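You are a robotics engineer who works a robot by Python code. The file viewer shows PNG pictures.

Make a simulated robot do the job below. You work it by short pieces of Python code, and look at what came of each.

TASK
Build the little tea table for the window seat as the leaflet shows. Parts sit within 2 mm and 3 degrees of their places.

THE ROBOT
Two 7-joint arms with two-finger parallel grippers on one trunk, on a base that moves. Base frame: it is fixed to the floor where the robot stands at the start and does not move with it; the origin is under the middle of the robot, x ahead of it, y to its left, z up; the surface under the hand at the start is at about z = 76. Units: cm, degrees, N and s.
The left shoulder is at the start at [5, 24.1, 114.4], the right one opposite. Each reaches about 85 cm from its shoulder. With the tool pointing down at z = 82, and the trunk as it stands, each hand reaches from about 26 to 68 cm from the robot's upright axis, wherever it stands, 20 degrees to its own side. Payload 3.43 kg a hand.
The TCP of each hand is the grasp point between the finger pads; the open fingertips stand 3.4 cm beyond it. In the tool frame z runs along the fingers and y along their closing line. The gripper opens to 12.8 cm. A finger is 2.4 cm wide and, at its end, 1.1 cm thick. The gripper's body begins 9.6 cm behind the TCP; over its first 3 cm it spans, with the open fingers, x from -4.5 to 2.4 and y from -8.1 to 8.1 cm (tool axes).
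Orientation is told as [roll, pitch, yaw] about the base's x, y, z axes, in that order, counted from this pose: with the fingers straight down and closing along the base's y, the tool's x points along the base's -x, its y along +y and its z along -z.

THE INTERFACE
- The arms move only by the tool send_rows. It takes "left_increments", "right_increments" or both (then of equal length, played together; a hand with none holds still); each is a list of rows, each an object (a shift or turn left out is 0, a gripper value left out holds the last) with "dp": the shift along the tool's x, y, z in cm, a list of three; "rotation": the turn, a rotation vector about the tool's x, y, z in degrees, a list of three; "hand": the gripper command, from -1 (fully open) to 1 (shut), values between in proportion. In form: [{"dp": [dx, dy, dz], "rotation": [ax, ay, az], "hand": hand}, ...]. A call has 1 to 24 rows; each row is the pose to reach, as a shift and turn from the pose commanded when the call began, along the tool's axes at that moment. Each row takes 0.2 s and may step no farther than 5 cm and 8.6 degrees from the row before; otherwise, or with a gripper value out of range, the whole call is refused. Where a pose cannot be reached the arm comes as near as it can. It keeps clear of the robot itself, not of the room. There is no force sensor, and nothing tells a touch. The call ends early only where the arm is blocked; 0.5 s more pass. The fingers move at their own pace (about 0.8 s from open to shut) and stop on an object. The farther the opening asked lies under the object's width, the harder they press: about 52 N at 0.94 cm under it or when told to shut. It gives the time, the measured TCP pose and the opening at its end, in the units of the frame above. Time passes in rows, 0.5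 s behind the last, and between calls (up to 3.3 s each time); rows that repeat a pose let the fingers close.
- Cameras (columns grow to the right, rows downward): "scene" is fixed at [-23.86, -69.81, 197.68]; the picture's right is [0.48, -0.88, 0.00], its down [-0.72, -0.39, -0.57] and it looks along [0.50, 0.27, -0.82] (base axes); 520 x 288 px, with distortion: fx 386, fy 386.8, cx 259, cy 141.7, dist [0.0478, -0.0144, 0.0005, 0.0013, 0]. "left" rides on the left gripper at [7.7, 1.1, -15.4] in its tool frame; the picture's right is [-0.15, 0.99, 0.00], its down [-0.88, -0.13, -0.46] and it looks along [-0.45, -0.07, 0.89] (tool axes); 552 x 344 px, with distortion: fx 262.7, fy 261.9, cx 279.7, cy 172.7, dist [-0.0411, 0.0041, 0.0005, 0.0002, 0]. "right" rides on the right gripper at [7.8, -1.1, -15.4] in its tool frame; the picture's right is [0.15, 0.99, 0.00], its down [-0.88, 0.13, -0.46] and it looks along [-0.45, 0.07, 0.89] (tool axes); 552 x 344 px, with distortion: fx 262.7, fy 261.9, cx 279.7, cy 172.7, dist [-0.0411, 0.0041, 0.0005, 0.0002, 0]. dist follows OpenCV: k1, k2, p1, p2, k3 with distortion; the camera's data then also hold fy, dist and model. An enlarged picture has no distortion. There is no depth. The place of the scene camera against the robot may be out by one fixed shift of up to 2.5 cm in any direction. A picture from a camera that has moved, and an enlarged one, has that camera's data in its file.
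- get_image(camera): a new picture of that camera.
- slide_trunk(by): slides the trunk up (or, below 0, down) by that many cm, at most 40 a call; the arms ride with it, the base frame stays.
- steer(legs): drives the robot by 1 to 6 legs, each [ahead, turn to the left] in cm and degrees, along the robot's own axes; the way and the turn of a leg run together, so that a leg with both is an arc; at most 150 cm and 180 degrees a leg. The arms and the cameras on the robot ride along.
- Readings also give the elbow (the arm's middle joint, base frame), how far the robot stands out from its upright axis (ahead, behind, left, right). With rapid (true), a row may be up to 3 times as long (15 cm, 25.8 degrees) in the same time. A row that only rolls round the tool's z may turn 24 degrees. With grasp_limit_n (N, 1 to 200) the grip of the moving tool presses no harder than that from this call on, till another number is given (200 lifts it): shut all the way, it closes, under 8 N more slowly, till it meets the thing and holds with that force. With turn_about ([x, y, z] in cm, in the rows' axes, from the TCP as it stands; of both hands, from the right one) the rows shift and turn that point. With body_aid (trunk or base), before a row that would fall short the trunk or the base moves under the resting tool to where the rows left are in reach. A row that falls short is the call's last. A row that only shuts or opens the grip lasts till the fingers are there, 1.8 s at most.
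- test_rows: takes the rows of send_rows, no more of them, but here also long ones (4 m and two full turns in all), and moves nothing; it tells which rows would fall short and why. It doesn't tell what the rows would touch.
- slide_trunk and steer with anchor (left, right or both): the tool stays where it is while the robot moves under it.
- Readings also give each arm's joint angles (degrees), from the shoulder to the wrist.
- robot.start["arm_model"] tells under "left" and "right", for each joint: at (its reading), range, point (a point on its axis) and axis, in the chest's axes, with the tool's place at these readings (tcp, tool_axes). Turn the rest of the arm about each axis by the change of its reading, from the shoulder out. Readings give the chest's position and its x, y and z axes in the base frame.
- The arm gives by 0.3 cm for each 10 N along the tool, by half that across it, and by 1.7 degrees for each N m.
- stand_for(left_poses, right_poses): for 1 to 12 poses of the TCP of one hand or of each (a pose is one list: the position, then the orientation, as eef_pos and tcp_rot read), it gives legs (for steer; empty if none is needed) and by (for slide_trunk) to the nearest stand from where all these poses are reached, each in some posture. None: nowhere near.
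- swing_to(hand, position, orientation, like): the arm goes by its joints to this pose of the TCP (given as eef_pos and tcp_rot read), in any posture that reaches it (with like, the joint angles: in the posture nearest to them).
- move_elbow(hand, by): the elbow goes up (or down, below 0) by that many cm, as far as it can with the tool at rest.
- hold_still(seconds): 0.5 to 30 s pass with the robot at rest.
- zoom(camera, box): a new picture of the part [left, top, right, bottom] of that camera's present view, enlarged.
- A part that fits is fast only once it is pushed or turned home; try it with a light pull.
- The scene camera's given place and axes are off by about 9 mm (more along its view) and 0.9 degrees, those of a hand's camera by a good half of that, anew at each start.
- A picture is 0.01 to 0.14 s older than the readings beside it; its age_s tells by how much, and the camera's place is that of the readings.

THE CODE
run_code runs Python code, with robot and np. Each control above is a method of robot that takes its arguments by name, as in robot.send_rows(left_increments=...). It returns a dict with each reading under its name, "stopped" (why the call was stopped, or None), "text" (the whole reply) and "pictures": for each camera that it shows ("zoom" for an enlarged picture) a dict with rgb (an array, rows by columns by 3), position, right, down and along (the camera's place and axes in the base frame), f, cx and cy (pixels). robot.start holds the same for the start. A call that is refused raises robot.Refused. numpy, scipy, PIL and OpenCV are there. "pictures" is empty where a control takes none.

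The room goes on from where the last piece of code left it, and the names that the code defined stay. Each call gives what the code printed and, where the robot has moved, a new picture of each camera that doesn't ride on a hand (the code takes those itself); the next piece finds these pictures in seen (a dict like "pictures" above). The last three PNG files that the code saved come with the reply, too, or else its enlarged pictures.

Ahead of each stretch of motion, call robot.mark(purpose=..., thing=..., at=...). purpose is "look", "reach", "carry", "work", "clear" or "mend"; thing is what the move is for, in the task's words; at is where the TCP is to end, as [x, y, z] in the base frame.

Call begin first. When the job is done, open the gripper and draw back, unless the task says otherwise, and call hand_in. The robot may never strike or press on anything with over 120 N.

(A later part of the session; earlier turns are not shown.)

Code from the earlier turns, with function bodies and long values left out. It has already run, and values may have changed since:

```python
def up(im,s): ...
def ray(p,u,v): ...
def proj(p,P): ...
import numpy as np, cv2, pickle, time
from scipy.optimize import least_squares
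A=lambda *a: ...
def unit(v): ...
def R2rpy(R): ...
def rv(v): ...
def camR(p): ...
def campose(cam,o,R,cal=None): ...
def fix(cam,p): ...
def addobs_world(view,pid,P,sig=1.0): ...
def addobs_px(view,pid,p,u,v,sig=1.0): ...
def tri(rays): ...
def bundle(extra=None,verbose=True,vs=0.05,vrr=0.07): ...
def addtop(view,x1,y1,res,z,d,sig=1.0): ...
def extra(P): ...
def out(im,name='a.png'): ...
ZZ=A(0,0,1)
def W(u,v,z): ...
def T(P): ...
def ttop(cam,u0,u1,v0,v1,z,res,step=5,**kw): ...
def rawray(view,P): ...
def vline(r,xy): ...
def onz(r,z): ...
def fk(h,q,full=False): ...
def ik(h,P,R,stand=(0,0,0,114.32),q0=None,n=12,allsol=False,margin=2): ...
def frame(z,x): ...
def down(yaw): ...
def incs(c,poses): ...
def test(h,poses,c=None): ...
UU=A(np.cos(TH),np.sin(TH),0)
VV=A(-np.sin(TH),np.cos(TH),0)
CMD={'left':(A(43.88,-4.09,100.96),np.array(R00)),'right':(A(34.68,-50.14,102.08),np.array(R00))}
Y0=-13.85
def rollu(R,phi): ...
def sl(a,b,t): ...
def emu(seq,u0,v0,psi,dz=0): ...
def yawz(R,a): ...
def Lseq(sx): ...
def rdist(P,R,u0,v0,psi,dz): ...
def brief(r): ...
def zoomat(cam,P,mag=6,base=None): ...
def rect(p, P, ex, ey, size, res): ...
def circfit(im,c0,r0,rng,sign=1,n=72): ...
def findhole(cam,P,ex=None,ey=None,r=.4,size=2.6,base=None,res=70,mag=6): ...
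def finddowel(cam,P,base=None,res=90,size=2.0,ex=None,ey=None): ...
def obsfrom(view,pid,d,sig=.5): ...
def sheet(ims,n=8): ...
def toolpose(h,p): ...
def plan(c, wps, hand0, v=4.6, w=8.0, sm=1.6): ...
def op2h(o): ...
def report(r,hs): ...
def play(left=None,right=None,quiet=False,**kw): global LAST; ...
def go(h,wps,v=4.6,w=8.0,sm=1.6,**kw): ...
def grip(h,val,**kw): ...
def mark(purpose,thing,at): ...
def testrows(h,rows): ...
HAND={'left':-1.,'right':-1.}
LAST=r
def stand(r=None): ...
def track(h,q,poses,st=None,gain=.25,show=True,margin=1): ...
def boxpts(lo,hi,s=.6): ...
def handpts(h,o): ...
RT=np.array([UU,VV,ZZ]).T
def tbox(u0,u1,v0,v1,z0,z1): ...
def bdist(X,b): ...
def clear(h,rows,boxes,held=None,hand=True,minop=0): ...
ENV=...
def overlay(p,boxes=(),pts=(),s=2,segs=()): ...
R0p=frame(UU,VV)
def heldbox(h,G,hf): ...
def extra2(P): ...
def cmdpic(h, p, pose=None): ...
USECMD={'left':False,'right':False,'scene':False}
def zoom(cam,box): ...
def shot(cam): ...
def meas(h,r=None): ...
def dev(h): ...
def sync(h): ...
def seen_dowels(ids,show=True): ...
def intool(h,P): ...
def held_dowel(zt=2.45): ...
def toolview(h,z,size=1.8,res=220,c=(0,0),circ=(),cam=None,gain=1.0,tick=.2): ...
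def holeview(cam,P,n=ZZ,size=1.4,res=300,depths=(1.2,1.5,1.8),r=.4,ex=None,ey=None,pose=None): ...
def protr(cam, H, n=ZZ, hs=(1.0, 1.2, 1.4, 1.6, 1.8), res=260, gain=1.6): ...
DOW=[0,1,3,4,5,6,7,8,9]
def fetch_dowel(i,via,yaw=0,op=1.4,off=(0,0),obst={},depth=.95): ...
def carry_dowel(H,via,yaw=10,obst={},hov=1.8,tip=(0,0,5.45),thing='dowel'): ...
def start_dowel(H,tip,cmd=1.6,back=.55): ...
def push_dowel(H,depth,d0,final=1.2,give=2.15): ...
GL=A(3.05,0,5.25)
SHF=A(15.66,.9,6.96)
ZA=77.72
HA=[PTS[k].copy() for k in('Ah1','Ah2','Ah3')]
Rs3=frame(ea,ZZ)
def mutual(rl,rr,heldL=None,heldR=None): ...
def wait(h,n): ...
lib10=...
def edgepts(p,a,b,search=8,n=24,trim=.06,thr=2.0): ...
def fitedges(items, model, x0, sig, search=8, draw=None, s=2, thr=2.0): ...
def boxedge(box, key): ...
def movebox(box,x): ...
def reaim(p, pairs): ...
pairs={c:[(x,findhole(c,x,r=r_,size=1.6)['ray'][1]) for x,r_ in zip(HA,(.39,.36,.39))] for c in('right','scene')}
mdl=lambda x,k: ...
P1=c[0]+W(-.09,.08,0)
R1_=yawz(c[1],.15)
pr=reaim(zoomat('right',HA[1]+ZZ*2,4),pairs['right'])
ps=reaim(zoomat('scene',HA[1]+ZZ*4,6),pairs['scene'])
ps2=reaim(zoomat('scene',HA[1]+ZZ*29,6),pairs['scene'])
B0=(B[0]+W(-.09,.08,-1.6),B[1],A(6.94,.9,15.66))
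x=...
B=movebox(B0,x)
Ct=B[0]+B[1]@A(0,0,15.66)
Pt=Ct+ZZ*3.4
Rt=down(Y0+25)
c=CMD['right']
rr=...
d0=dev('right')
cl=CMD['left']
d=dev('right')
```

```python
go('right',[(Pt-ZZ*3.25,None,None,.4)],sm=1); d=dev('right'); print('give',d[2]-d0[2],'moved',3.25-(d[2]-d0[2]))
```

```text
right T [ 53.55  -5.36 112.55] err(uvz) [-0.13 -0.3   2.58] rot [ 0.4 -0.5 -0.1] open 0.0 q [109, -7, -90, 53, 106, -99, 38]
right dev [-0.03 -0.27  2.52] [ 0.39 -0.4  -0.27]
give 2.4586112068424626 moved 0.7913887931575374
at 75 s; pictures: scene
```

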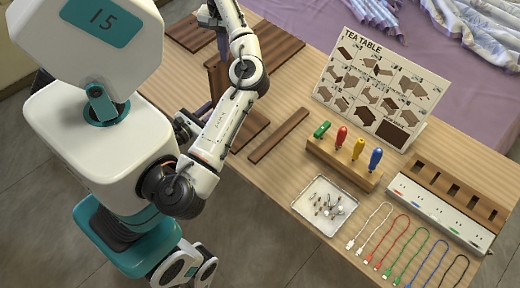

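```python
S0h=W(50.4,-54.8,76.5); S0t=W(54.3,-51.75,76.5); es=unit(S0t-S0h); yaw0=np.degrees(np.arctan2(es[1],es[0])); Rk=down(yaw0); Pk=S0h+es*2.45; print(yaw0-Y0)
c=CMD['right']
rr=plan(c,[(Pt+ZZ*.5,None,None,1.5),(Pt+ZZ*3,None,None,2.5),(W(52,-22,114),None,op2h(1.6)),(W(50,-48,98),Rk),(Pk+ZZ*11,None),(Pk+ZZ*7.2,None,None,2.5)],1)
Bq=(B[0]-ZZ*.78,B[1],B[2])
print(len(rr),clear('right',rr[4:],dict(ENV,shelf=Bq)),testrows('right',rr))
mark('reach','screw',Pk+ZZ*3); play(right=rr); dev('right')
ps=zoomat('scene',HA[1]+ZZ*4,6); ps2=zoomat('scene',HA[1]+ZZ*29,6); ps3=zoomat('scene',W(54,-12,77),6)
SAB=(W(53.75,-8.43,ZA-.9),RT,A(9.96,8.6,.9))
xa=fitedges([(ps3,['x-+','y++','y-+','x--']),(ps,['x-+','y++',('y-+',0,.6)])],lambda x,k:boxedge(movebox(SAB,x),k),np.zeros(6),[.3,.3,.01,.01,.01,.5],search=8)
B0=Bq
x=fitedges([(ps,['x--',('z-+',0,.3),('z+-',0,.25),('z--',0,.3)]),(ps2,['x++','x-+','y++','y-+',('z+-',.6,1),('z-+',.6,1)])],mdl,np.zeros(8),[.3,.3,.01,.4,.4,.4,.01,.01],search=8)
B=movebox(B0,x); print(T(B[0]),T(B[0]-B[1][:,2]*15.66))
out(np.clip(up(ps['rgb'],2.4)*1.5,0,255).astype(np.uint8))
USECMD['right']=True
out(ttop('right',47,57,-58.5,-48,76.5,90,step=1,boxw=92,boxh=57),'b.png')
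```

```text
38.02723071397351
20 {'table': (4.32, 15), 'rack': (7.71, 15), 'drivers': (3.74, 15), 'tray': (3.07, 15), 'shelf': (3.35, 0)} every row is in reach
right T [ 52.37 -53.5   83.76] err(uvz) [ 0.04 -0.21  0.06] rot [ 0.   0.  -0.1] open 1.59 q [80, 63, -100, 85, 87, -71, -14]
right dev [ 0.1  -0.17  0.01] [-0.    0.01 -0.16]
fit [-0.014  0.05   0.002  0.    -0.002 -0.189] +- [0.011 0.009 0.011 0.01  0.011 0.073] med 0.11 n []
fit [-0.033 -0.109  0.     0.127  0.193  0.093  0.018  0.001] +- [0.011 0.01  0.01  0.039 0.042 0.094 0.009 0.01 ] med 0.12 n []
[53.727 -5.195 93.379] [53.755 -5.186 77.719]
at 79 s; pictures: scene, a.png, b.png
```

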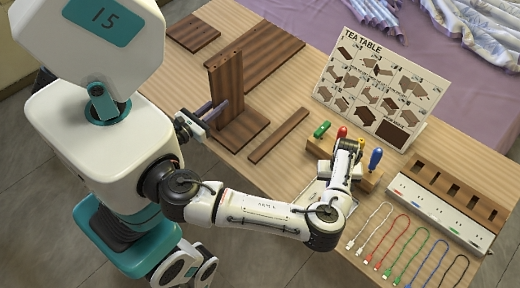

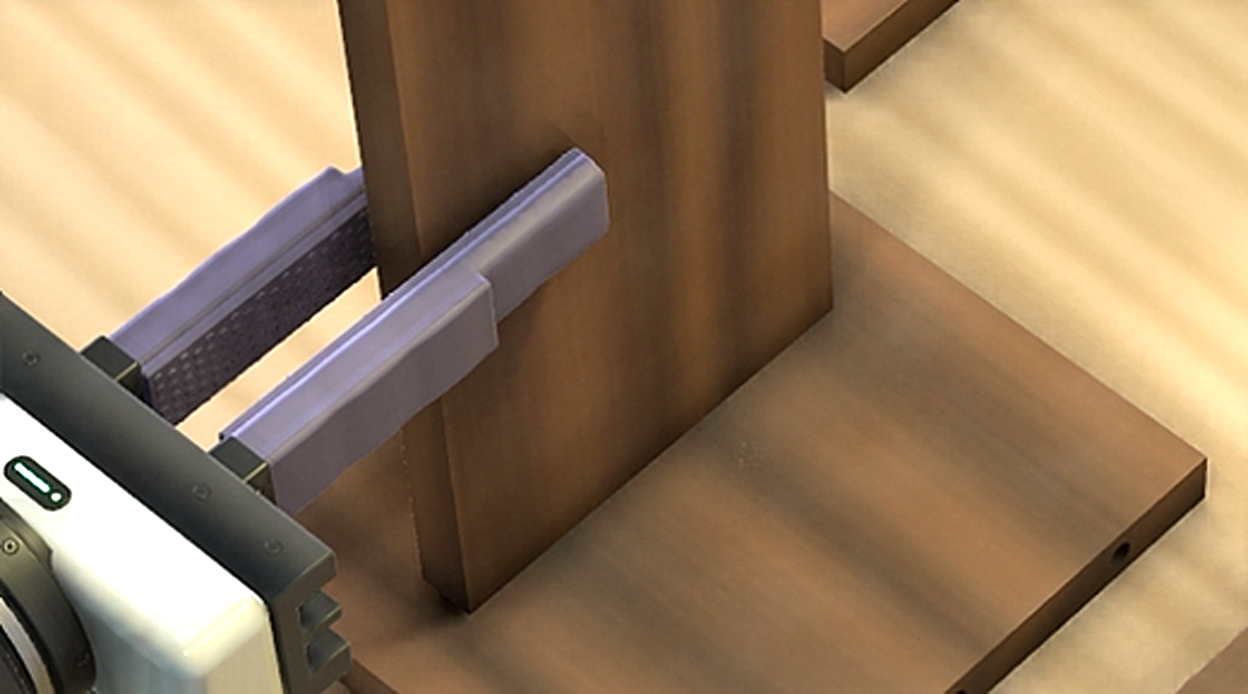

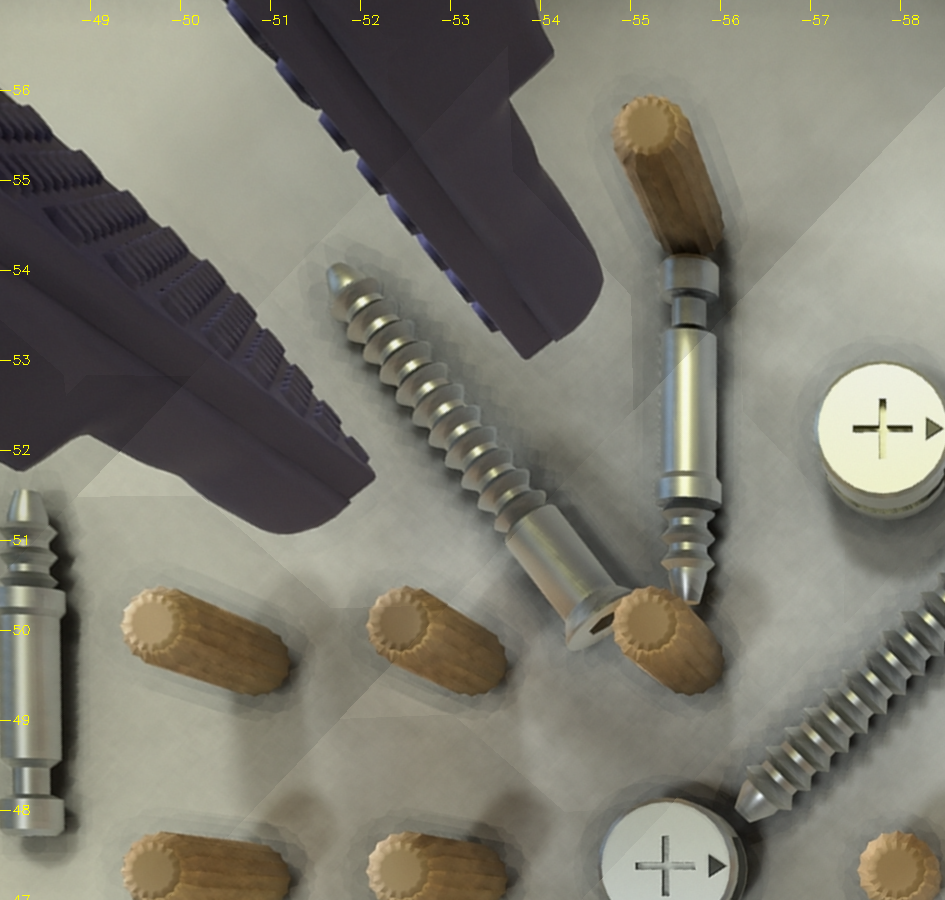

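```python
sh=seen_dowels(DOW,False); zf=79.14+sh[2]-3.0; print(zf)
S0h=W(50.11,-54.69,0); S0t=W(54.03,-51.74,0); es=unit(S0t-S0h); Rk=down(np.degrees(np.arctan2(es[1],es[0]))); Pk=S0h+es*2.45+ZZ*(zf+3.4+.08)
rr=plan(CMD['right'],[(Pk+ZZ*3.3,Rk,op2h(1.25),1)],HAND['right'],sm=.8)
PL=W(53.72,-5.1,90.25); RL=frame(B[1][:,0]*A(1,1,0),ZZ)
rl=plan(CMD['left'],[(PL,RL,None,1.5)],HAND['left'])
rr=plan(CMD['right'],[(Pk+ZZ*3.3,Rk,op2h(1.25),.7),(Pk,None,None,1.0)],HAND['right'],sm=1)
print(testrows('left',rl))
mark('reach','screw',Pk); play(left=rl,right=rr)
a=zoomat('right',Pk-ZZ*3,4)['rgb']
play(left=[(PL,RL,1)],right=[(Pk,Rk,1)]); dev('left'); dev('right')
out(up(np.hstack([a,zoomat('right',Pk-ZZ*3,4)['rgb']]),1.4))
```

```text
ok [1, 3, 4, 5, 6, 7, 8, 9] shift [-0.059  0.112  0.001] res 0.018
76.1410022265024
every row is in reach
left T [53.64 -5.22 90.41] err(uvz) [-0.08 -0.12  0.16] rot [ 0.1 -0.1  0. ] open 2.29 q [46, 25, -103, 105, -49, -91, -74]
right T [ 52.19 -53.17  79.77] err(uvz) [0.12 0.04 0.15] rot [ 0.1 -0.1  0.1] open 1.29 q [76, 60, -102, 82, 86, -65, -13]
left T [53.62 -5.27 90.43] err(uvz) [-0.1  -0.17  0.18] rot [ 0.1 -0.1  0. ] open 1.76 q [46, 25, -103, 105, -49, -91, -74]
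right T [ 52.17 -53.15  79.77] err(uvz) [0.1  0.07 0.15] rot [0.  0.  0.2] open 0.55 q [76, 60, -102, 82, 86, -65, -13]
left dev [-0.03 -0.08  0.16] [ 0.11 -0.1  -0.01]
right dev [0.21 0.08 0.14] [0.04 0.02 0.12]
at 81 s; pictures: scene, a.png
```

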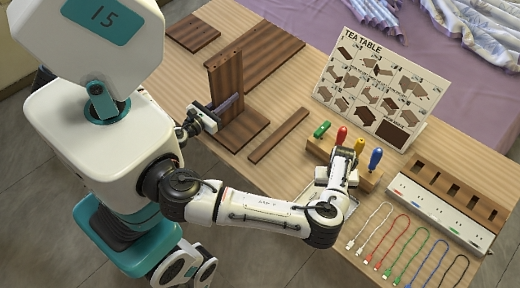

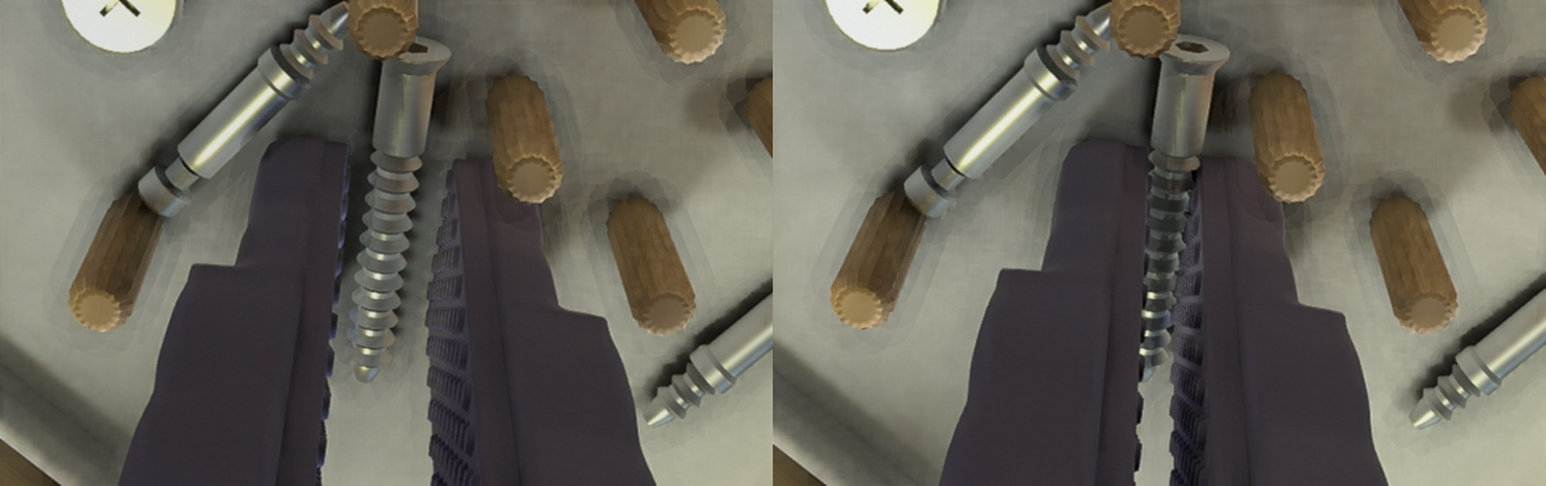

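```python
mark('work','shelf board with side',PL+ZZ*3)
play(left=plan(CMD['left'],[(PL+ZZ*3,None,None,1.2)],1),right=plan(CMD['right'],[(Pk+ZZ*6,None,None,2)],1)); dev('left')
out(np.clip(up(zoomat('scene',HA[1]+ZZ*4,4)['rgb'],1.6)*1.3,0,255).astype(np.uint8))
out(toolview('right',3.0,size=7,res=110,gain=1.5,tick=.5),'b.png')
GL=A(3.05,0,0)
Tpts=np.vstack([boxpts(GL-SHF,GL+SHF,1.0),boxpts([-14.41,-5.4,-9.96],[-12.61,11.8,9.96],1.0)]); print(T(RL[:,1]))
Rs4=yawz(rollu(R0p,-90),-15); P4=W(50,-13,75.95+18.71)
c=CMD['left']
wl=[(W(53,-5,98),rollu(R0p,75)),(W(52,-6,100),yawz(rollu(R0p,30),-5)),(W(51,-9,100),yawz(rollu(R0p,-40),-10)),(P4+ZZ*3,Rs4),(P4+ZZ*.5,None,None,1.2)]
rl=plan(c,wl,1,v=4,w=7.5); ENV.pop('sideA',None)
print(len(rl),clear('left',rl,ENV,Tpts),testrows('left',rl))
Hs4=W(50,-13,75.95+31.32+1.8)
for yw in(60,75,90):
    dz=rv([0,0,yw])@UU; Ri=frame(dz,ZZ); Pi=Hs4+ZZ*3.5-dz*3.05
    print(yw); track('right',LAST['right_joint angles'],[(W(50,-45,98),sl(Rk,Ri,.3)),(Pi-dz*7+ZZ*2,Ri),(Pi-ZZ*2,Ri)])
```

```text
left T [53.68 -5.18 93.5 ] err(uvz) [-0.04 -0.08  0.25] rot [-0.  -0.   0.1] open 1.77 q [48, 26, -101, 110, -47, -92, -78]
right T [ 52.14 -53.35  85.78] err(uvz) [ 0.07 -0.13  0.16] rot [ 0.  0. -0.] open 0.55 q [82, 64, -99, 87, 87, -74, -12]
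left dev [-0.04 -0.08  0.18] [-0.06  0.06  0.11]
[-0.003 -1.     0.   ]
28 {'table': (0.47, 27), 'rail': (4.49, 0), 'top': (4.57, 0)} every row is in reach
60
[ 50 -45  98] [ 86  60 -89  74 122 -96  14] elb [ 22 -50  -1] 
[ 45 -22 115] [ 37  78 -49 140 159  -1  96] elb [ 11 -54  -6] 
[ 48 -16 111] [ 56  62 -74 131 150   8  98] elb [ 19 -51  -9] 
75
[ 50 -45  98] [  87   56  -90   72  120 -100   13] elb [ 24 -49  -1] 
[ 47 -23 115] [ 46  72 -53 122 163 -29  95] elb [ 14 -53  -7] 
[ 49 -16 111] [ 48  58 -59 118 148 -21 101] elb [ 19 -49 -11] 
90
[ 50 -45  98] [  88   53  -92   70  117 -103   12] elb [ 25 -48  -1] 
[ 50 -23 115] [ 59  61 -60 101 163 -54  95] elb [ 20 -50  -8] 
[ 50 -16 111] [ 54  51 -60 102 154 -45  97] elb [ 22 -47 -12]
at 83 s; pictures: scene, a.png, b.png
```

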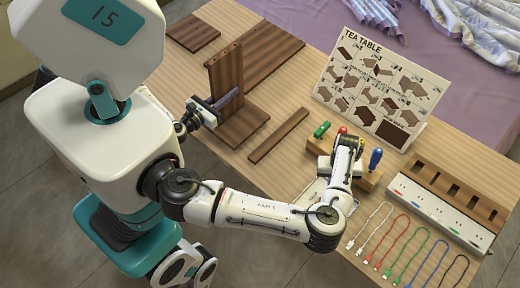

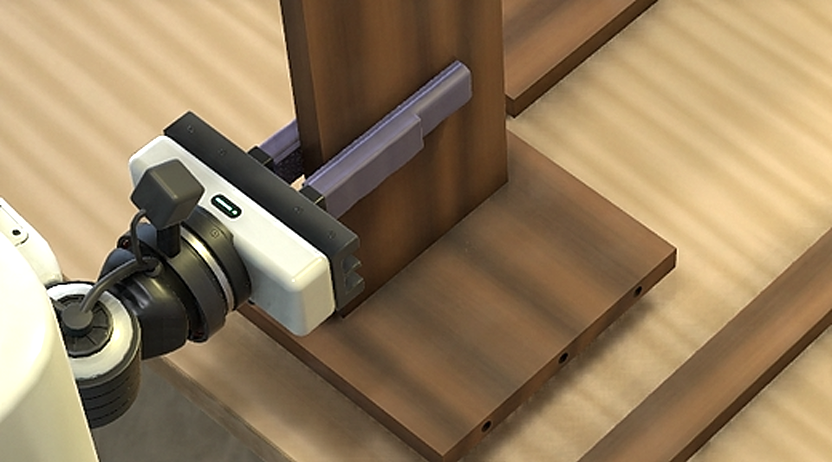

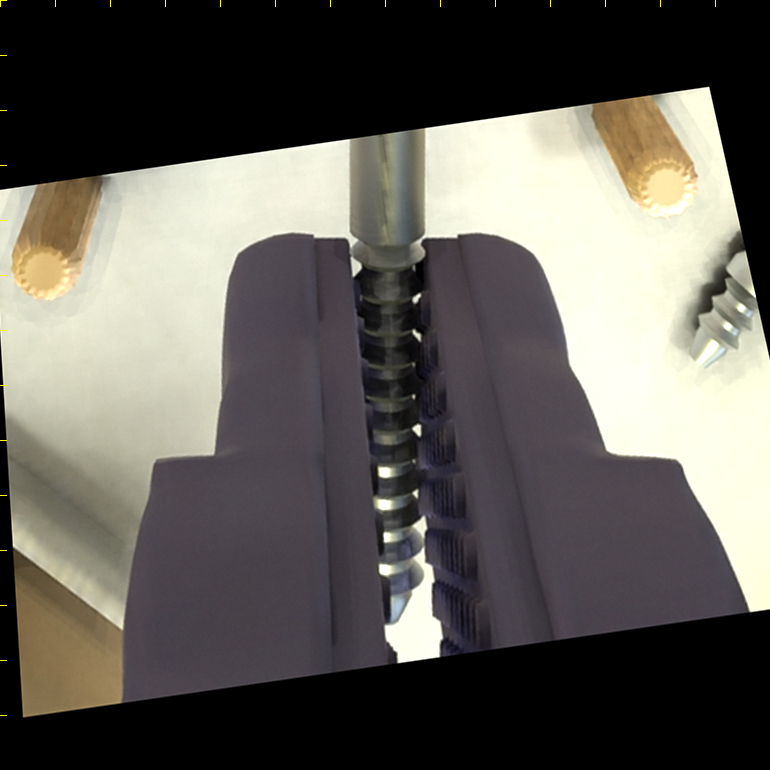

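```python
c=CMD['right']; screwpts=boxpts([-2.3,-.5,2.6],[2.8,.5,3.5],.5)
def Tboxes(P,R): return {'sh':(P+R@GL,R,SHF),'A':(P+R@A(-13.51,3.2,0),R,A(.9,8.6,9.96))}
for yw in(55,70,85,100):
    dz=rv([0,0,yw])@UU; Ri=frame(dz,ZZ); Pi=Hs4+ZZ*(2.3+.8)-dz*3.05
    rr=plan(c,[(W(50,-48,96),sl(c[1],Ri,.15)),(W(50,-36,110),sl(c[1],Ri,.55)),(Pi-dz*9+ZZ*1.5,sl(c[1],Ri,.97)),(Pi-dz*6.5,Ri),(Pi,None),(Pi-ZZ*1.7,None)],1)
    print(yw,len(rr),clear('right',rr[:-2],dict(ENV,**Tboxes(P4,Rs4)),screwpts),testrows('right',rr))
```

```text
55 24 {'table': (7.24, 0), 'drivers': (4.2, 0), 'tray': (5.99, 0), 'sh': (3.45, 21), 'A': (0.87, 21)} every row is in reach
70 23 {'table': (7.28, 0), 'drivers': (4.17, 0), 'tray': (6.03, 0), 'sh': (3.59, 20), 'A': (0.86, 20)} every row is in reach
85 22 {'table': (7.33, 0), 'drivers': (4.16, 0), 'tray': (6.08, 0), 'sh': (3.46, 19), 'A': (0.85, 19)} every row is in reach
100 21 {'table': (7.39, 0), 'drivers': (4.14, 0), 'tray': (6.14, 0), 'sh': (3.18, 18), 'A': (0.84, 18)} every row is in reach
at 83 s; pictures: scene
```

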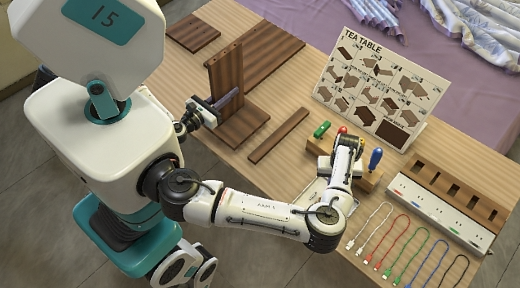

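```python
dz=rv([0,0,85])@UU; Ri=frame(dz,ZZ); Pi=Hs4+ZZ*(2.3+.8)-dz*3.05
rl=plan(CMD['left'],wl+[(P4-ZZ*.3,None,None,.5)],1,v=4,w=7.5)
rr=plan(c,[(W(50,-48,96),sl(c[1],Ri,.15)),(W(50,-38,110),sl(c[1],Ri,.55)),(Pi-dz*10+ZZ*1.5,sl(c[1],Ri,.97)),(Pi-dz*7,Ri)],1)
rr=wait('right',len(rl)-len(rr)+2)+rr
print(len(rl),len(rr),mutual(rl,rr,Tpts,screwpts))
assert mutual(rl,rr,Tpts,screwpts)[0]>1.0
mark('carry','shelf board with side',P4); play(left=rl,right=rr); dev('left'); dev('right')
hs=findhole('scene',Hs4,r=.45,size=3); print(T(hs['P']),hs['r'],hs['e'])
ps=zoomat('scene',Hs4,4); out(overlay(ps,[Tboxes(*CMD['left'])['A']],pts=[Hs4],s=2),'b.png')
out(overlay(zoomat('right',Hs4,3),pts=[Hs4],s=2))
```

```text
30 32 (np.float64(1.5), 31)
left T [ 50.03 -13.16  94.7 ] err(uvz) [ 0.03 -0.16  0.34] rot [-0.   0.  -0.2] open 1.77 q [15, 22, -69, 114, -63, -57, 80]
right T [ 49.31 -23.12 112.23] err(uvz) [ 0.18 -0.11  0.06] rot [ 0.2 -0.3 -0. ] open 0.55 q [47, 63, -52, 107, 159, -47, 94]
left dev [ 0.02 -0.13  0.29] [-0.02 -0.03 -0.24]
right dev [0.09 0.05 0.06] [ 0.12 -0.19 -0.04]
[ 50.037 -13.196 109.07 ] 0.4383408050794624 1.1257008642446724
at 90 s; pictures: scene, b.png, a.png
```

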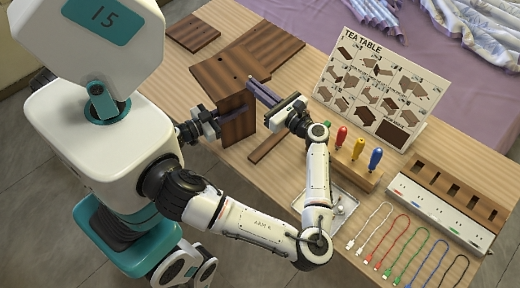

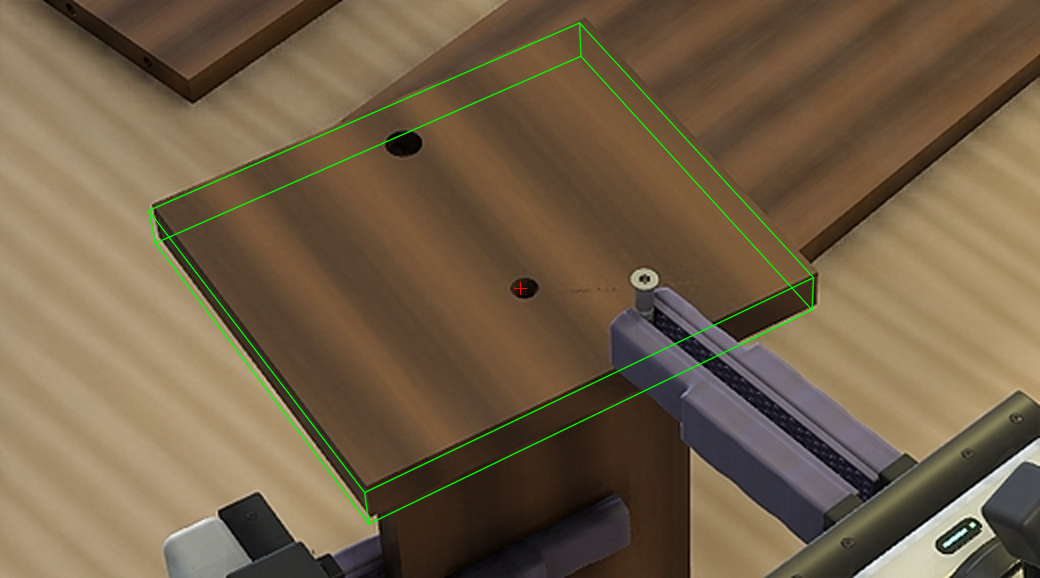

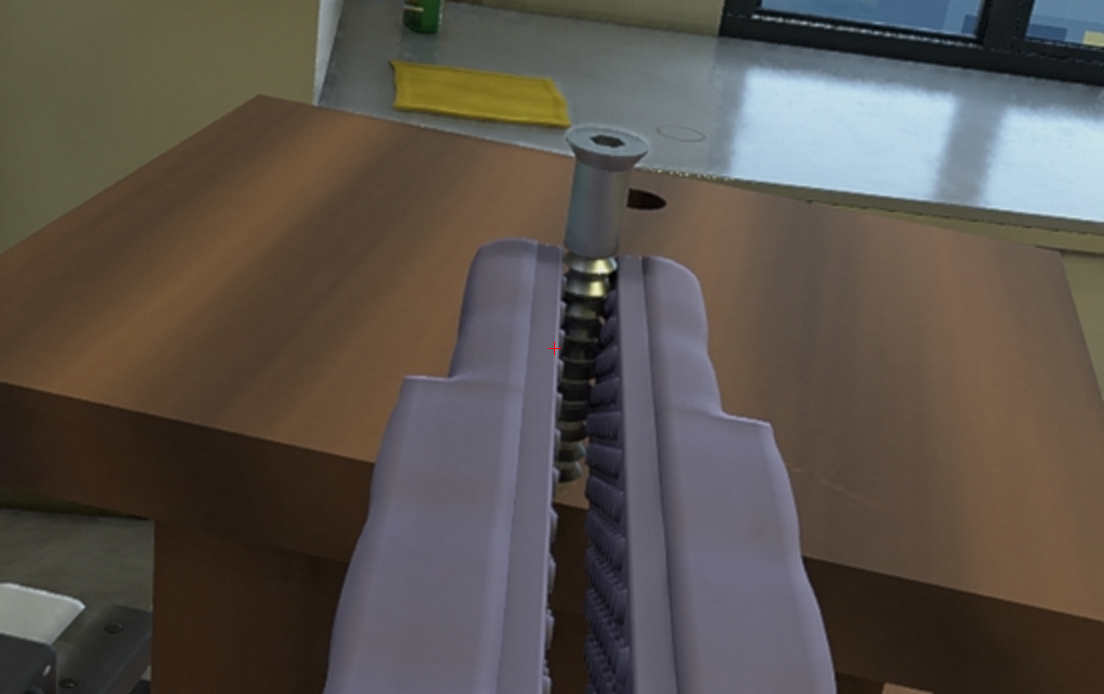

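```python
def sidebox(P,R):  # axes: x along holes line, y toward the side's top edge, z outward
    return (P+R@A(-13.51,3.2,0),np.array([R[:,2],R[:,1],-R[:,0]]).T,A(9.96,8.6,.9))
A0=sidebox(*CMD['left']); A0=(A0[0]+ZZ*.3,A0[1],A0[2]); print(T(A0[1][:,1]),np.linalg.det(A0[1]))
mA=lambda x,k: boxedge(movebox(A0,x),k)
ps=zoomat('scene',A0[0],4); pr=zoomat('right',Hs4,2)
xs=fitedges([(ps,['x++','y++','y-+',('x-+',0,.35),('x--',0,.1),('x--',.85,1),('x-+',.85,1),'y--'])],mA,np.zeros(6),[.3,.3,.02,.3,.3,.5],search=7,draw='b.png',s=1.6)
xr=fitedges([(pr,[('x++',0,.45),('x++',.65,1),'y++','y-+',('x-+',0,.4),('x-+',.65,1),('x--',0,.25),('x--',.85,1)])],mA,xs,[.3,.3,.3,.2,.2,.3],search=9,draw='c.png',s=1.6)
As=movebox(A0,xs); Ar=movebox(A0,xr)
print(T(As[0]+As[1]@A(0,-3.2,.9)),T(Ar[0]+Ar[1]@A(0,-3.2,.9)))
hs=findhole('scene',As[0]+As[1]@A(0,-3.2,.9),r=.5,size=2); hc=findhole('scene',As[0]+As[1]@A(0,6.2,.9),r=.75,size=3.5)
print(As[1].T@(hs['P']-As[0]),hs['r'],As[1].T@(hc['P']-As[0]),hc['r'])
P,R=CMD['right']; Hd=P+R@A(2.72,0,2.95)
ims=[]
for cam in('scene','right'):
    im,f=rect(zoomat(cam,Hd),Hd,-VV,-UU,2,200); cv2.circle(im,(200,200),100,(0,255,0),1); ims.append(im)
out(np.hstack(ims+[cv2.resize((255*(hs['im']/255.)**.6).astype(np.uint8),(400,400))]))
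```

```text
[0.259 0.966 0.   ] 1.0
fit [ 0.129 -0.096  0.001 -0.184 -0.024 -0.307] +- [0.016 0.018 0.02  0.1   0.109 0.091] med 0.02 n []
fit [ 0.03   0.064 -0.055 -0.203  0.084 -0.211] +- [0.015 0.027 0.012 0.055 0.071 0.112] med 0.11 n []
[ 50.112 -13.089 109.08 ] [ 50.02  -12.929 109.027]
[ 0.021 -3.216  0.9  ] 0.5384967720497265 [0.014 6.168 0.9  ] 0.7332129345814594
at 90 s; pictures: b.png, c.png, a.png
```

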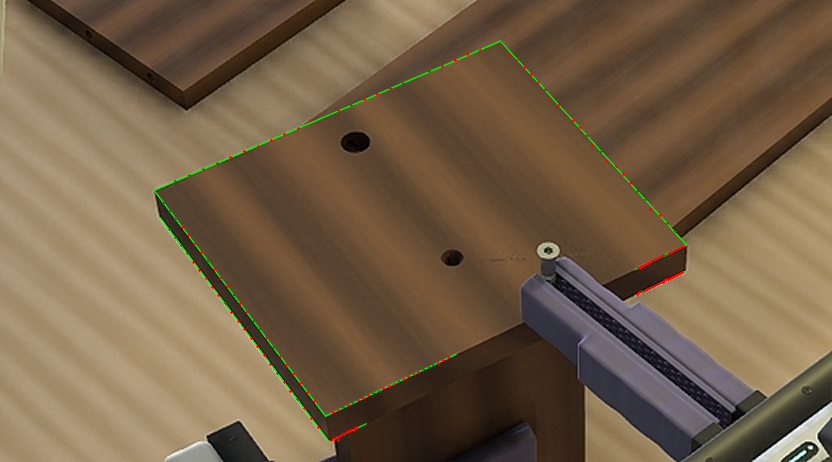

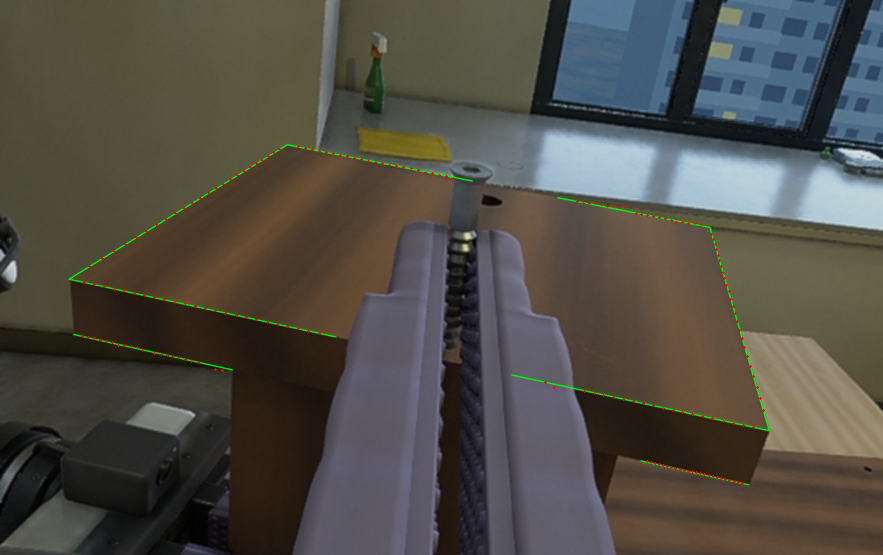

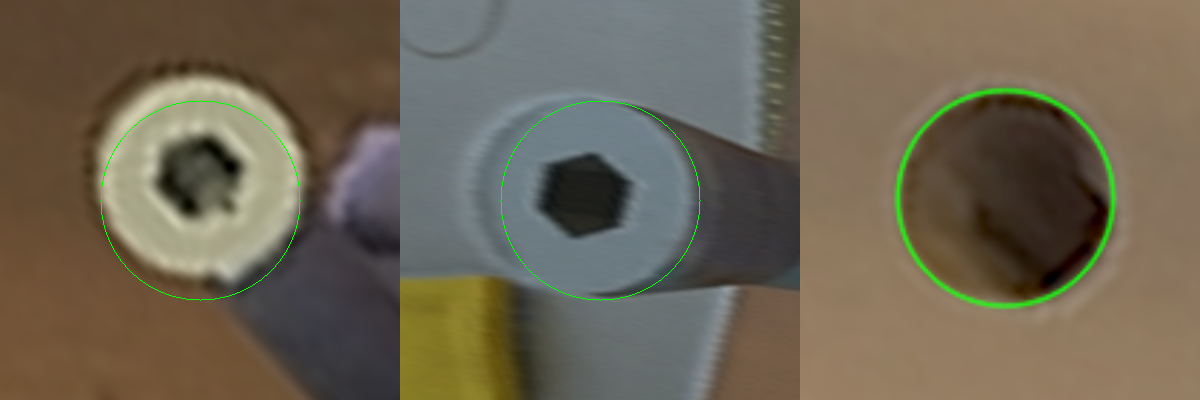

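```python
Hs4=Ar[0]+Ar[1]@A(0,-3.2,.9); tipS=A(-2.3,.03,3.24)
Ri2=Ri@rv([0,-2,0]); print(T(Ri2@(tipS-A(2.72,0,3.07))))
Pe=Hs4-Ri2@tipS
mark('carry','screw',Pe-ZZ*.8)
go('right',[(Pe+ZZ*.8-dz*1.0,Ri2,None,2),(Pe+ZZ*.5,None,None,.7)],sm=1); d0=dev('right')
P,R=CMD['right']; Hd=P+R@A(2.72,0,3.07); im,f=rect(zoomat('scene',Hd),Hd,-VV,-UU,2,200); cv2.circle(im,(200,200),100,(0,255,0),1)
go('right',[(Pe-ZZ*.8,None,None,.4)],sm=1); d=dev('right'); print(d-d0)
out(np.hstack([cv2.resize(im,(433,433)),up(zoomat('scene',Hs4+ZZ*2)['rgb'],1.5)[:433]]))
```

```text
[ 0.029 -0.008 -5.023]
right T [ 49.7  -16.18 111.98] err(uvz) [-0.02 -0.11  0.04] rot [ 0.3 -0.1  0.1] open 0.55 q [47, 52, -50, 108, 141, -41, 110]
right dev [-0.06 -0.03  0.05] [ 0.25 -0.1   0.11]
right T [ 49.72 -16.14 110.75] err(uvz) [ 0.   -0.07  0.11] rot [ 0.4 -0.3 -0.1] open 0.55 q [46, 51, -50, 108, 141, -41, 108]
right dev [-0.02 -0.08  0.16] [ 0.46 -0.24 -0.05]
[ 0.042 -0.052  0.114]
at 93 s; pictures: scene, a.png
```

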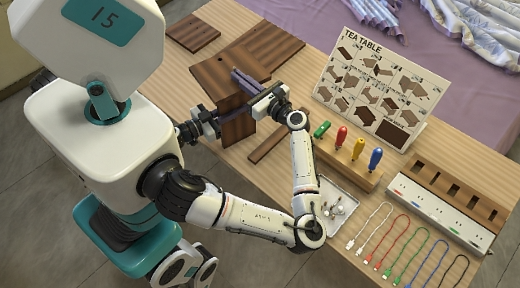

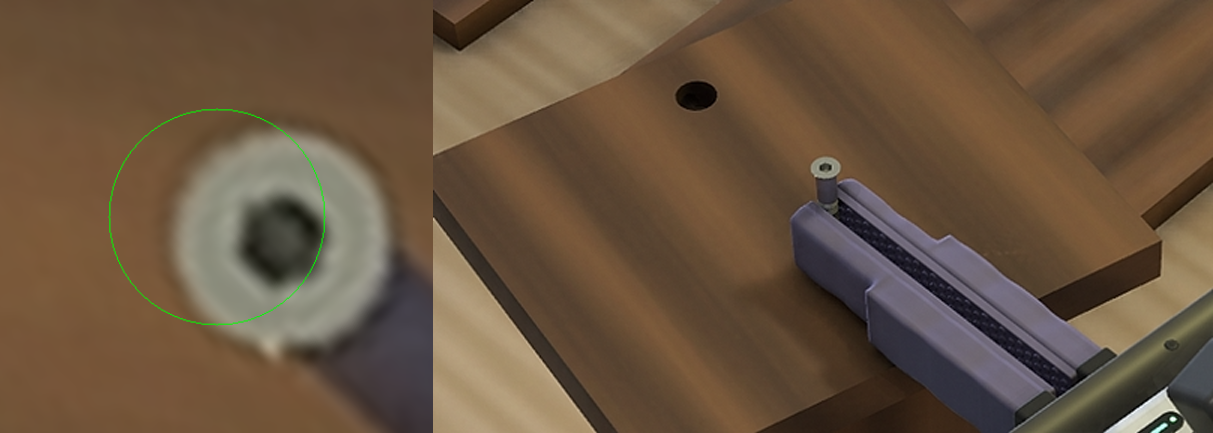

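```python
def headview(Hd,cams=('scene','right'),size=2,res=200,r=.5):
    ims=[]
    for cam in cams:
        im,f=rect(zoomat(cam,Hd),Hd,-VV,-UU,size,res); n=im.shape[0]; cv2.circle(im,(n//2,n//2),int(r*res),(0,255,0),1); cv2.drawMarker(im,(n//2,n//2),(255,0,0),0,10); ims.append(im)
    return np.hstack(ims)
P,R=CMD['right']; Hd=P+R@A(2.72,0,3.07)
Hsc=As[0]+As[1]@A(0,-3.2,.9)
out(np.hstack([headview(Hsc+ZZ*4.3,['scene']),headview(Hd,['right']),cv2.resize(toolview('right',3.15,size=4,res=100,c=(-1,0),gain=2.5,tick=.5),(400,400))]))
```

```text
at 93 s; pictures: a.png
```

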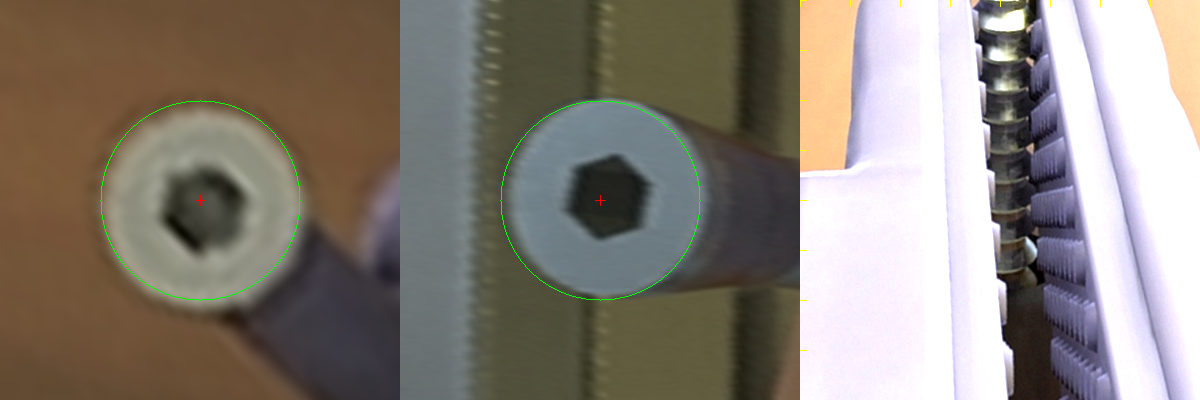

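```python
mark('clear','screw',CMD['right'][0]-dz*5)
grip('right',op2h(1.7))
def headz(H0,zs):
    return np.hstack([headview(H0+ZZ*z,['scene'],res=150) for z in zs])
out(up(zoomat('right',Hs4+ZZ*2,4)['rgb'],1.5),'b.png')
out(up(zoomat('scene',Hs4+ZZ*2)['rgb'],1.5))
```

```text
right T [ 49.65 -16.1  110.67] err(uvz) [-0.07 -0.03  0.03] rot [0.1 0.  0. ] open 1.72 q [46, 51, -50, 108, 141, -41, 108]
at 93 s; pictures: scene, b.png, a.png
```

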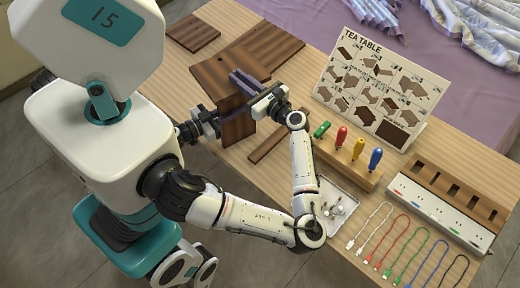

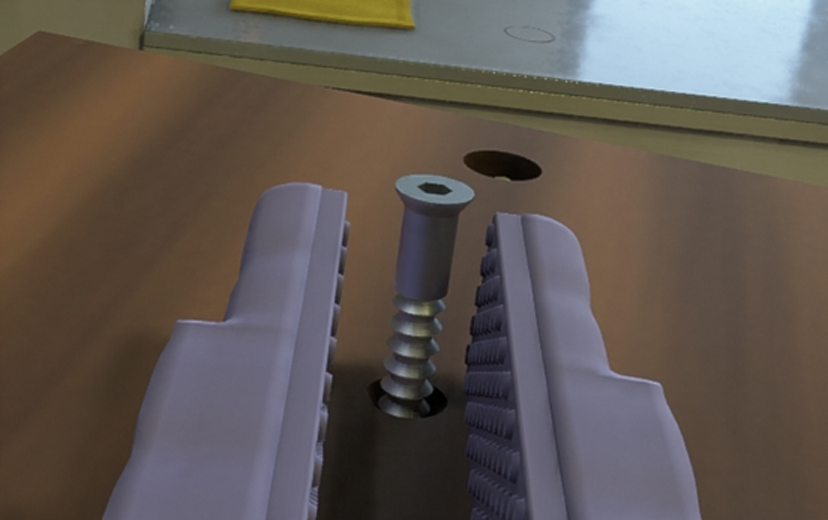

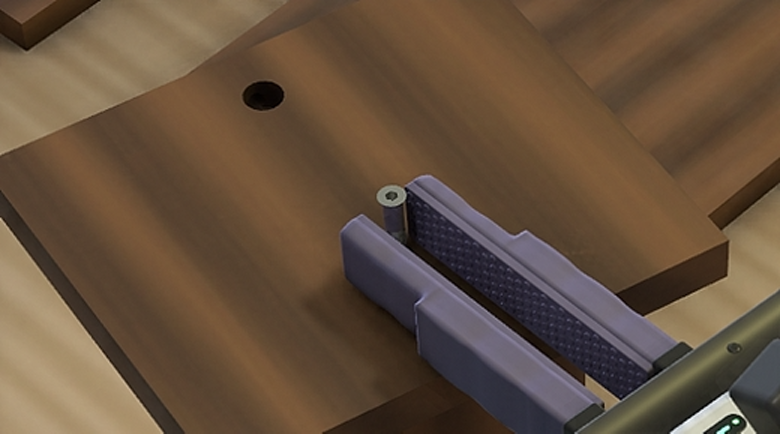

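```python
out(np.hstack([headview(Hs4+ZZ*z,['right'],res=150) for z in(2.8,2.9,3.0,3.1)]),'b.png')
c=CMD['right']; TB=Tboxes(*CMD['left'])
rr=plan(c,[(c[0]-dz*5+ZZ*.7,None,None,2),(W(53,-36,112),sl(c[1],down(Y0),.45),op2h(3)),(W(56,-58,108),sl(c[1],down(Y0),.9),op2h(4.6)),(W(56,-64,105),down(Y0-10))],HAND['right'])
print(len(rr),clear('right',rr[2:],dict(ENV,**TB)),testrows('right',rr))
mark('reach','hex screwdriver',W(66.5,-58.5,90)); play(right=rr)
r=robot.steer(legs=[[0,10]],anchor='left'); LAST=r; brief(r); dev('left'); sync('right'); print(T(CMD['right'][0]),R2rpy(CMD['right'][1]))
out(up(shot('right')['rgb'],2))
```

```text
19 {'sh': (4.1, 0), 'A': (1.08, 1)} every row is in reach
right T [ 55.91 -64.05 105.12] err(uvz) [-0.09 -0.05  0.12] rot [-0.1 -0.3  0.2] open 4.62 q [99, 62, -88, 62, 89, -100, 11]
{'stopped': None, 'time_s': 99.8, 'left_eef_pos': [45.33, -24.69, 94.67], 'left_tcp_rot': [96.6, -89.1, -125.3], 'left_opening': 1.77, 'left_joint angles': [19.4, 14.9, -73.4, 108.1, -59.9, -51.5, 77.8], 'left_elbow': [18.39, 16.22, 91.94], 'right_eef_pos': [48.99, -68.14, 104.91], 'right_tcp_rot': [-0.1, -0.4, -14.0], 'right_opening': 4.62, 'right_joint angles': [98.5, 61.7, -87.1, 62.5, 88.7, -100.8, 11.6], 'right_elbow': [19.49, -65.08, 123.08], 'trunk travel left (down, up)': [-37.5, 2.6], 'robot x, y, heading': [1.36, -13.32, -2.9], 'chest position': [1.17, -13.27, 120.4]}
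left dev [-0.03 -0.04  0.24] [ 0.88 -0.34  0.18]
[ 63.908 -54.39  104.948] [ -0.084  -0.34  -14.103]
at 100 s; pictures: scene, b.png, a.png
```

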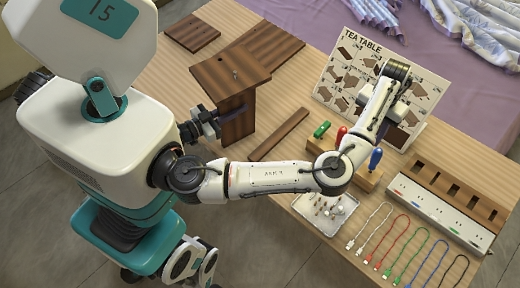

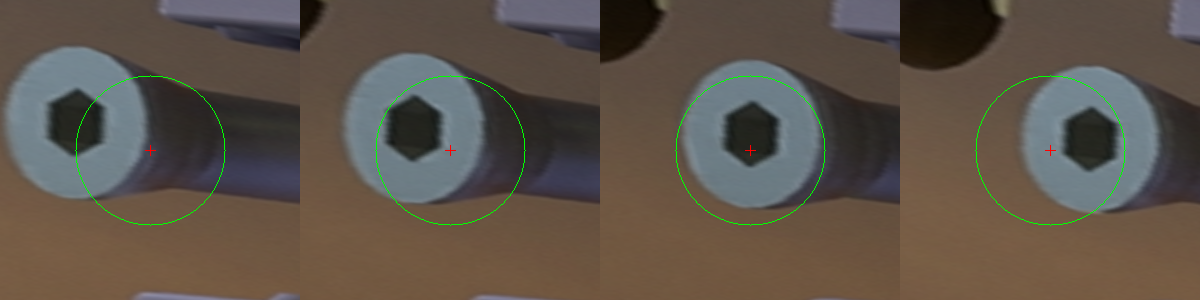

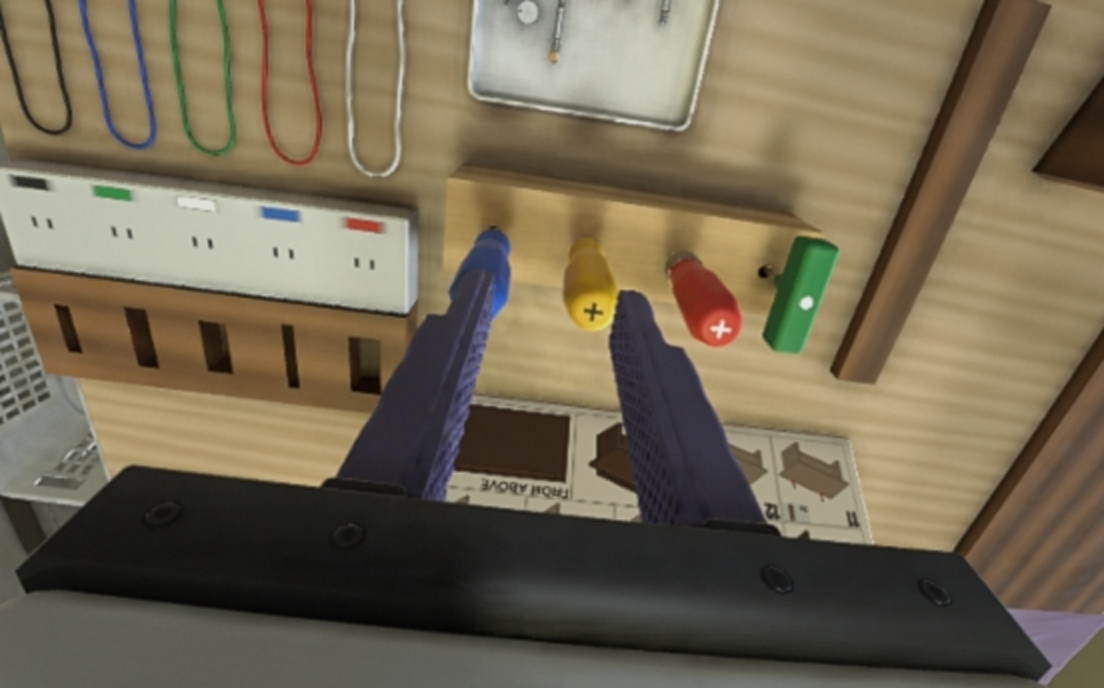

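```python
pS=zoomat('scene',W(66.5,-58.5,92),6)
Bt0=W(66.7,-58.2,96.0)
mark('reach','hex screwdriver',Bt0-ZZ*6)
go('right',[(Bt0+ZZ*6.2,down(Y0),None,2.5)])
pR=zoomat('right',W(66.6,-58.4,90),3.2)
out(np.hstack([up(pS['rgb'],1.6),up(pR['rgb'],1.6)[:462]]) if False else sheet([up(pS['rgb'],1.7),up(pR['rgb'],1.7)],2))
print(pS['rgb'].shape,pR['rgb'].shape)
```

```text
right T [ 66.67 -58.19 102.39] err(uvz) [-0.03  0.01  0.19] rot [ 0.1 -0.1 -0.1] open 4.62 q [95, 56, -87, 45, 87, -97, 0]
(289, 520, 3) (347, 552, 3)
at 101 s; pictures: scene, a.png
```

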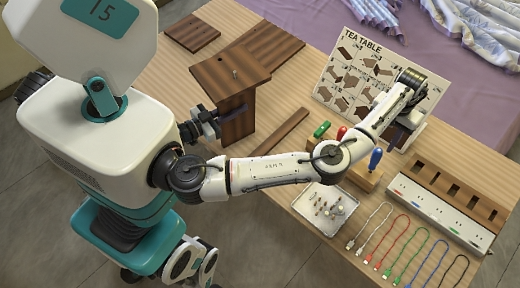

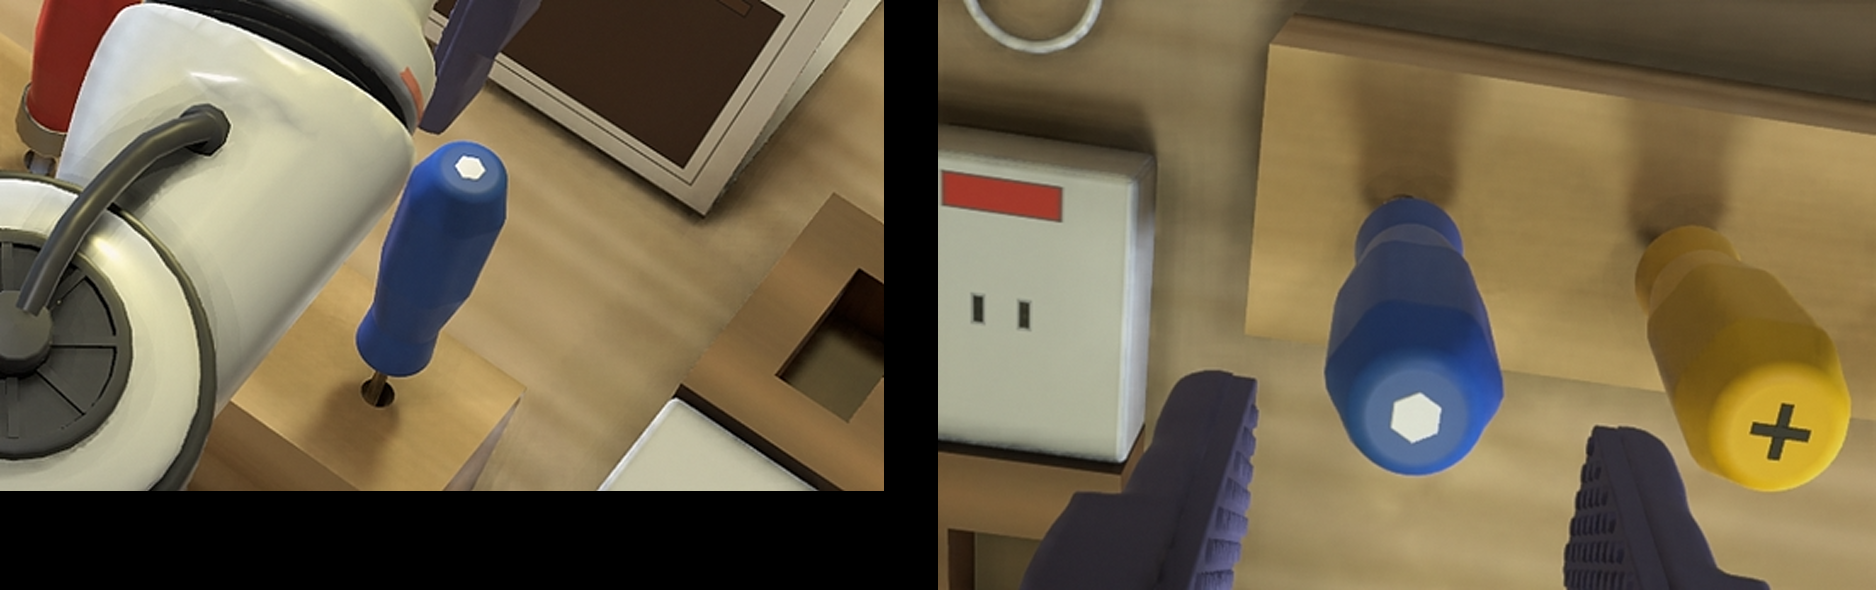

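```python
def px(p,x,y,s,ox=0,oy=0): return ray(p,(x-ox+.5)/s-.5,(y-oy+.5)/s-.5)
cR=onz(px(pR,1246,333,1.7,938),82.75); cS=onz(px(pS,525,389,1.7),82.75); print(T(cR),T(cS))
pS2=reaim(pS,[(cR,px(pS,525,389,1.7)[1])])
Bt,e=tri([px(pS2,469,167,1.7),px(pR,1416,417,1.7,938)]); print('top',T(Bt),e)
print('hole',T(onz(px(pS2,378,392,1.7),82.75)),'rim R',T(onz(px(pR,1402,193,1.7,938),82.75)))
Bn,e=tri([px(pS2,395,344,1.7),px(pR,1408,250,1.7,938)]); print('neck',T(Bn),e)
print('shaft',[T(onz(px(pS2,372,394,1.7),z)) for z in (82.75,82.3)])
ims=[]
for p in(pS2,pR):
    for z in(85.5,92.5):
        X=W(66.5,-58.6,z); im,f=rect(p,X,-VV,-UU,5,80); cv2.drawMarker(im,(200,200),(255,0,0),0,14); ims.append(im)
out(np.hstack(ims))
```

```text
[ 70.163 -62.14   82.75 ] [ 70.045 -62.124  82.75 ]
top [ 66.918 -58.132  95.669] [0.02680852763482003, 0.02680852763478881]
hole [ 66.812 -58.589  82.75 ] rim R [ 66.132 -58.708  82.75 ]
neck [ 66.717 -58.438  85.788] [0.003900272778403137, 0.0039002727784009155]
shaft [array([ 66.615, -58.483,  82.75 ]), array([ 66.909, -58.421,  82.3  ])]
at 101 s; pictures: a.png
```

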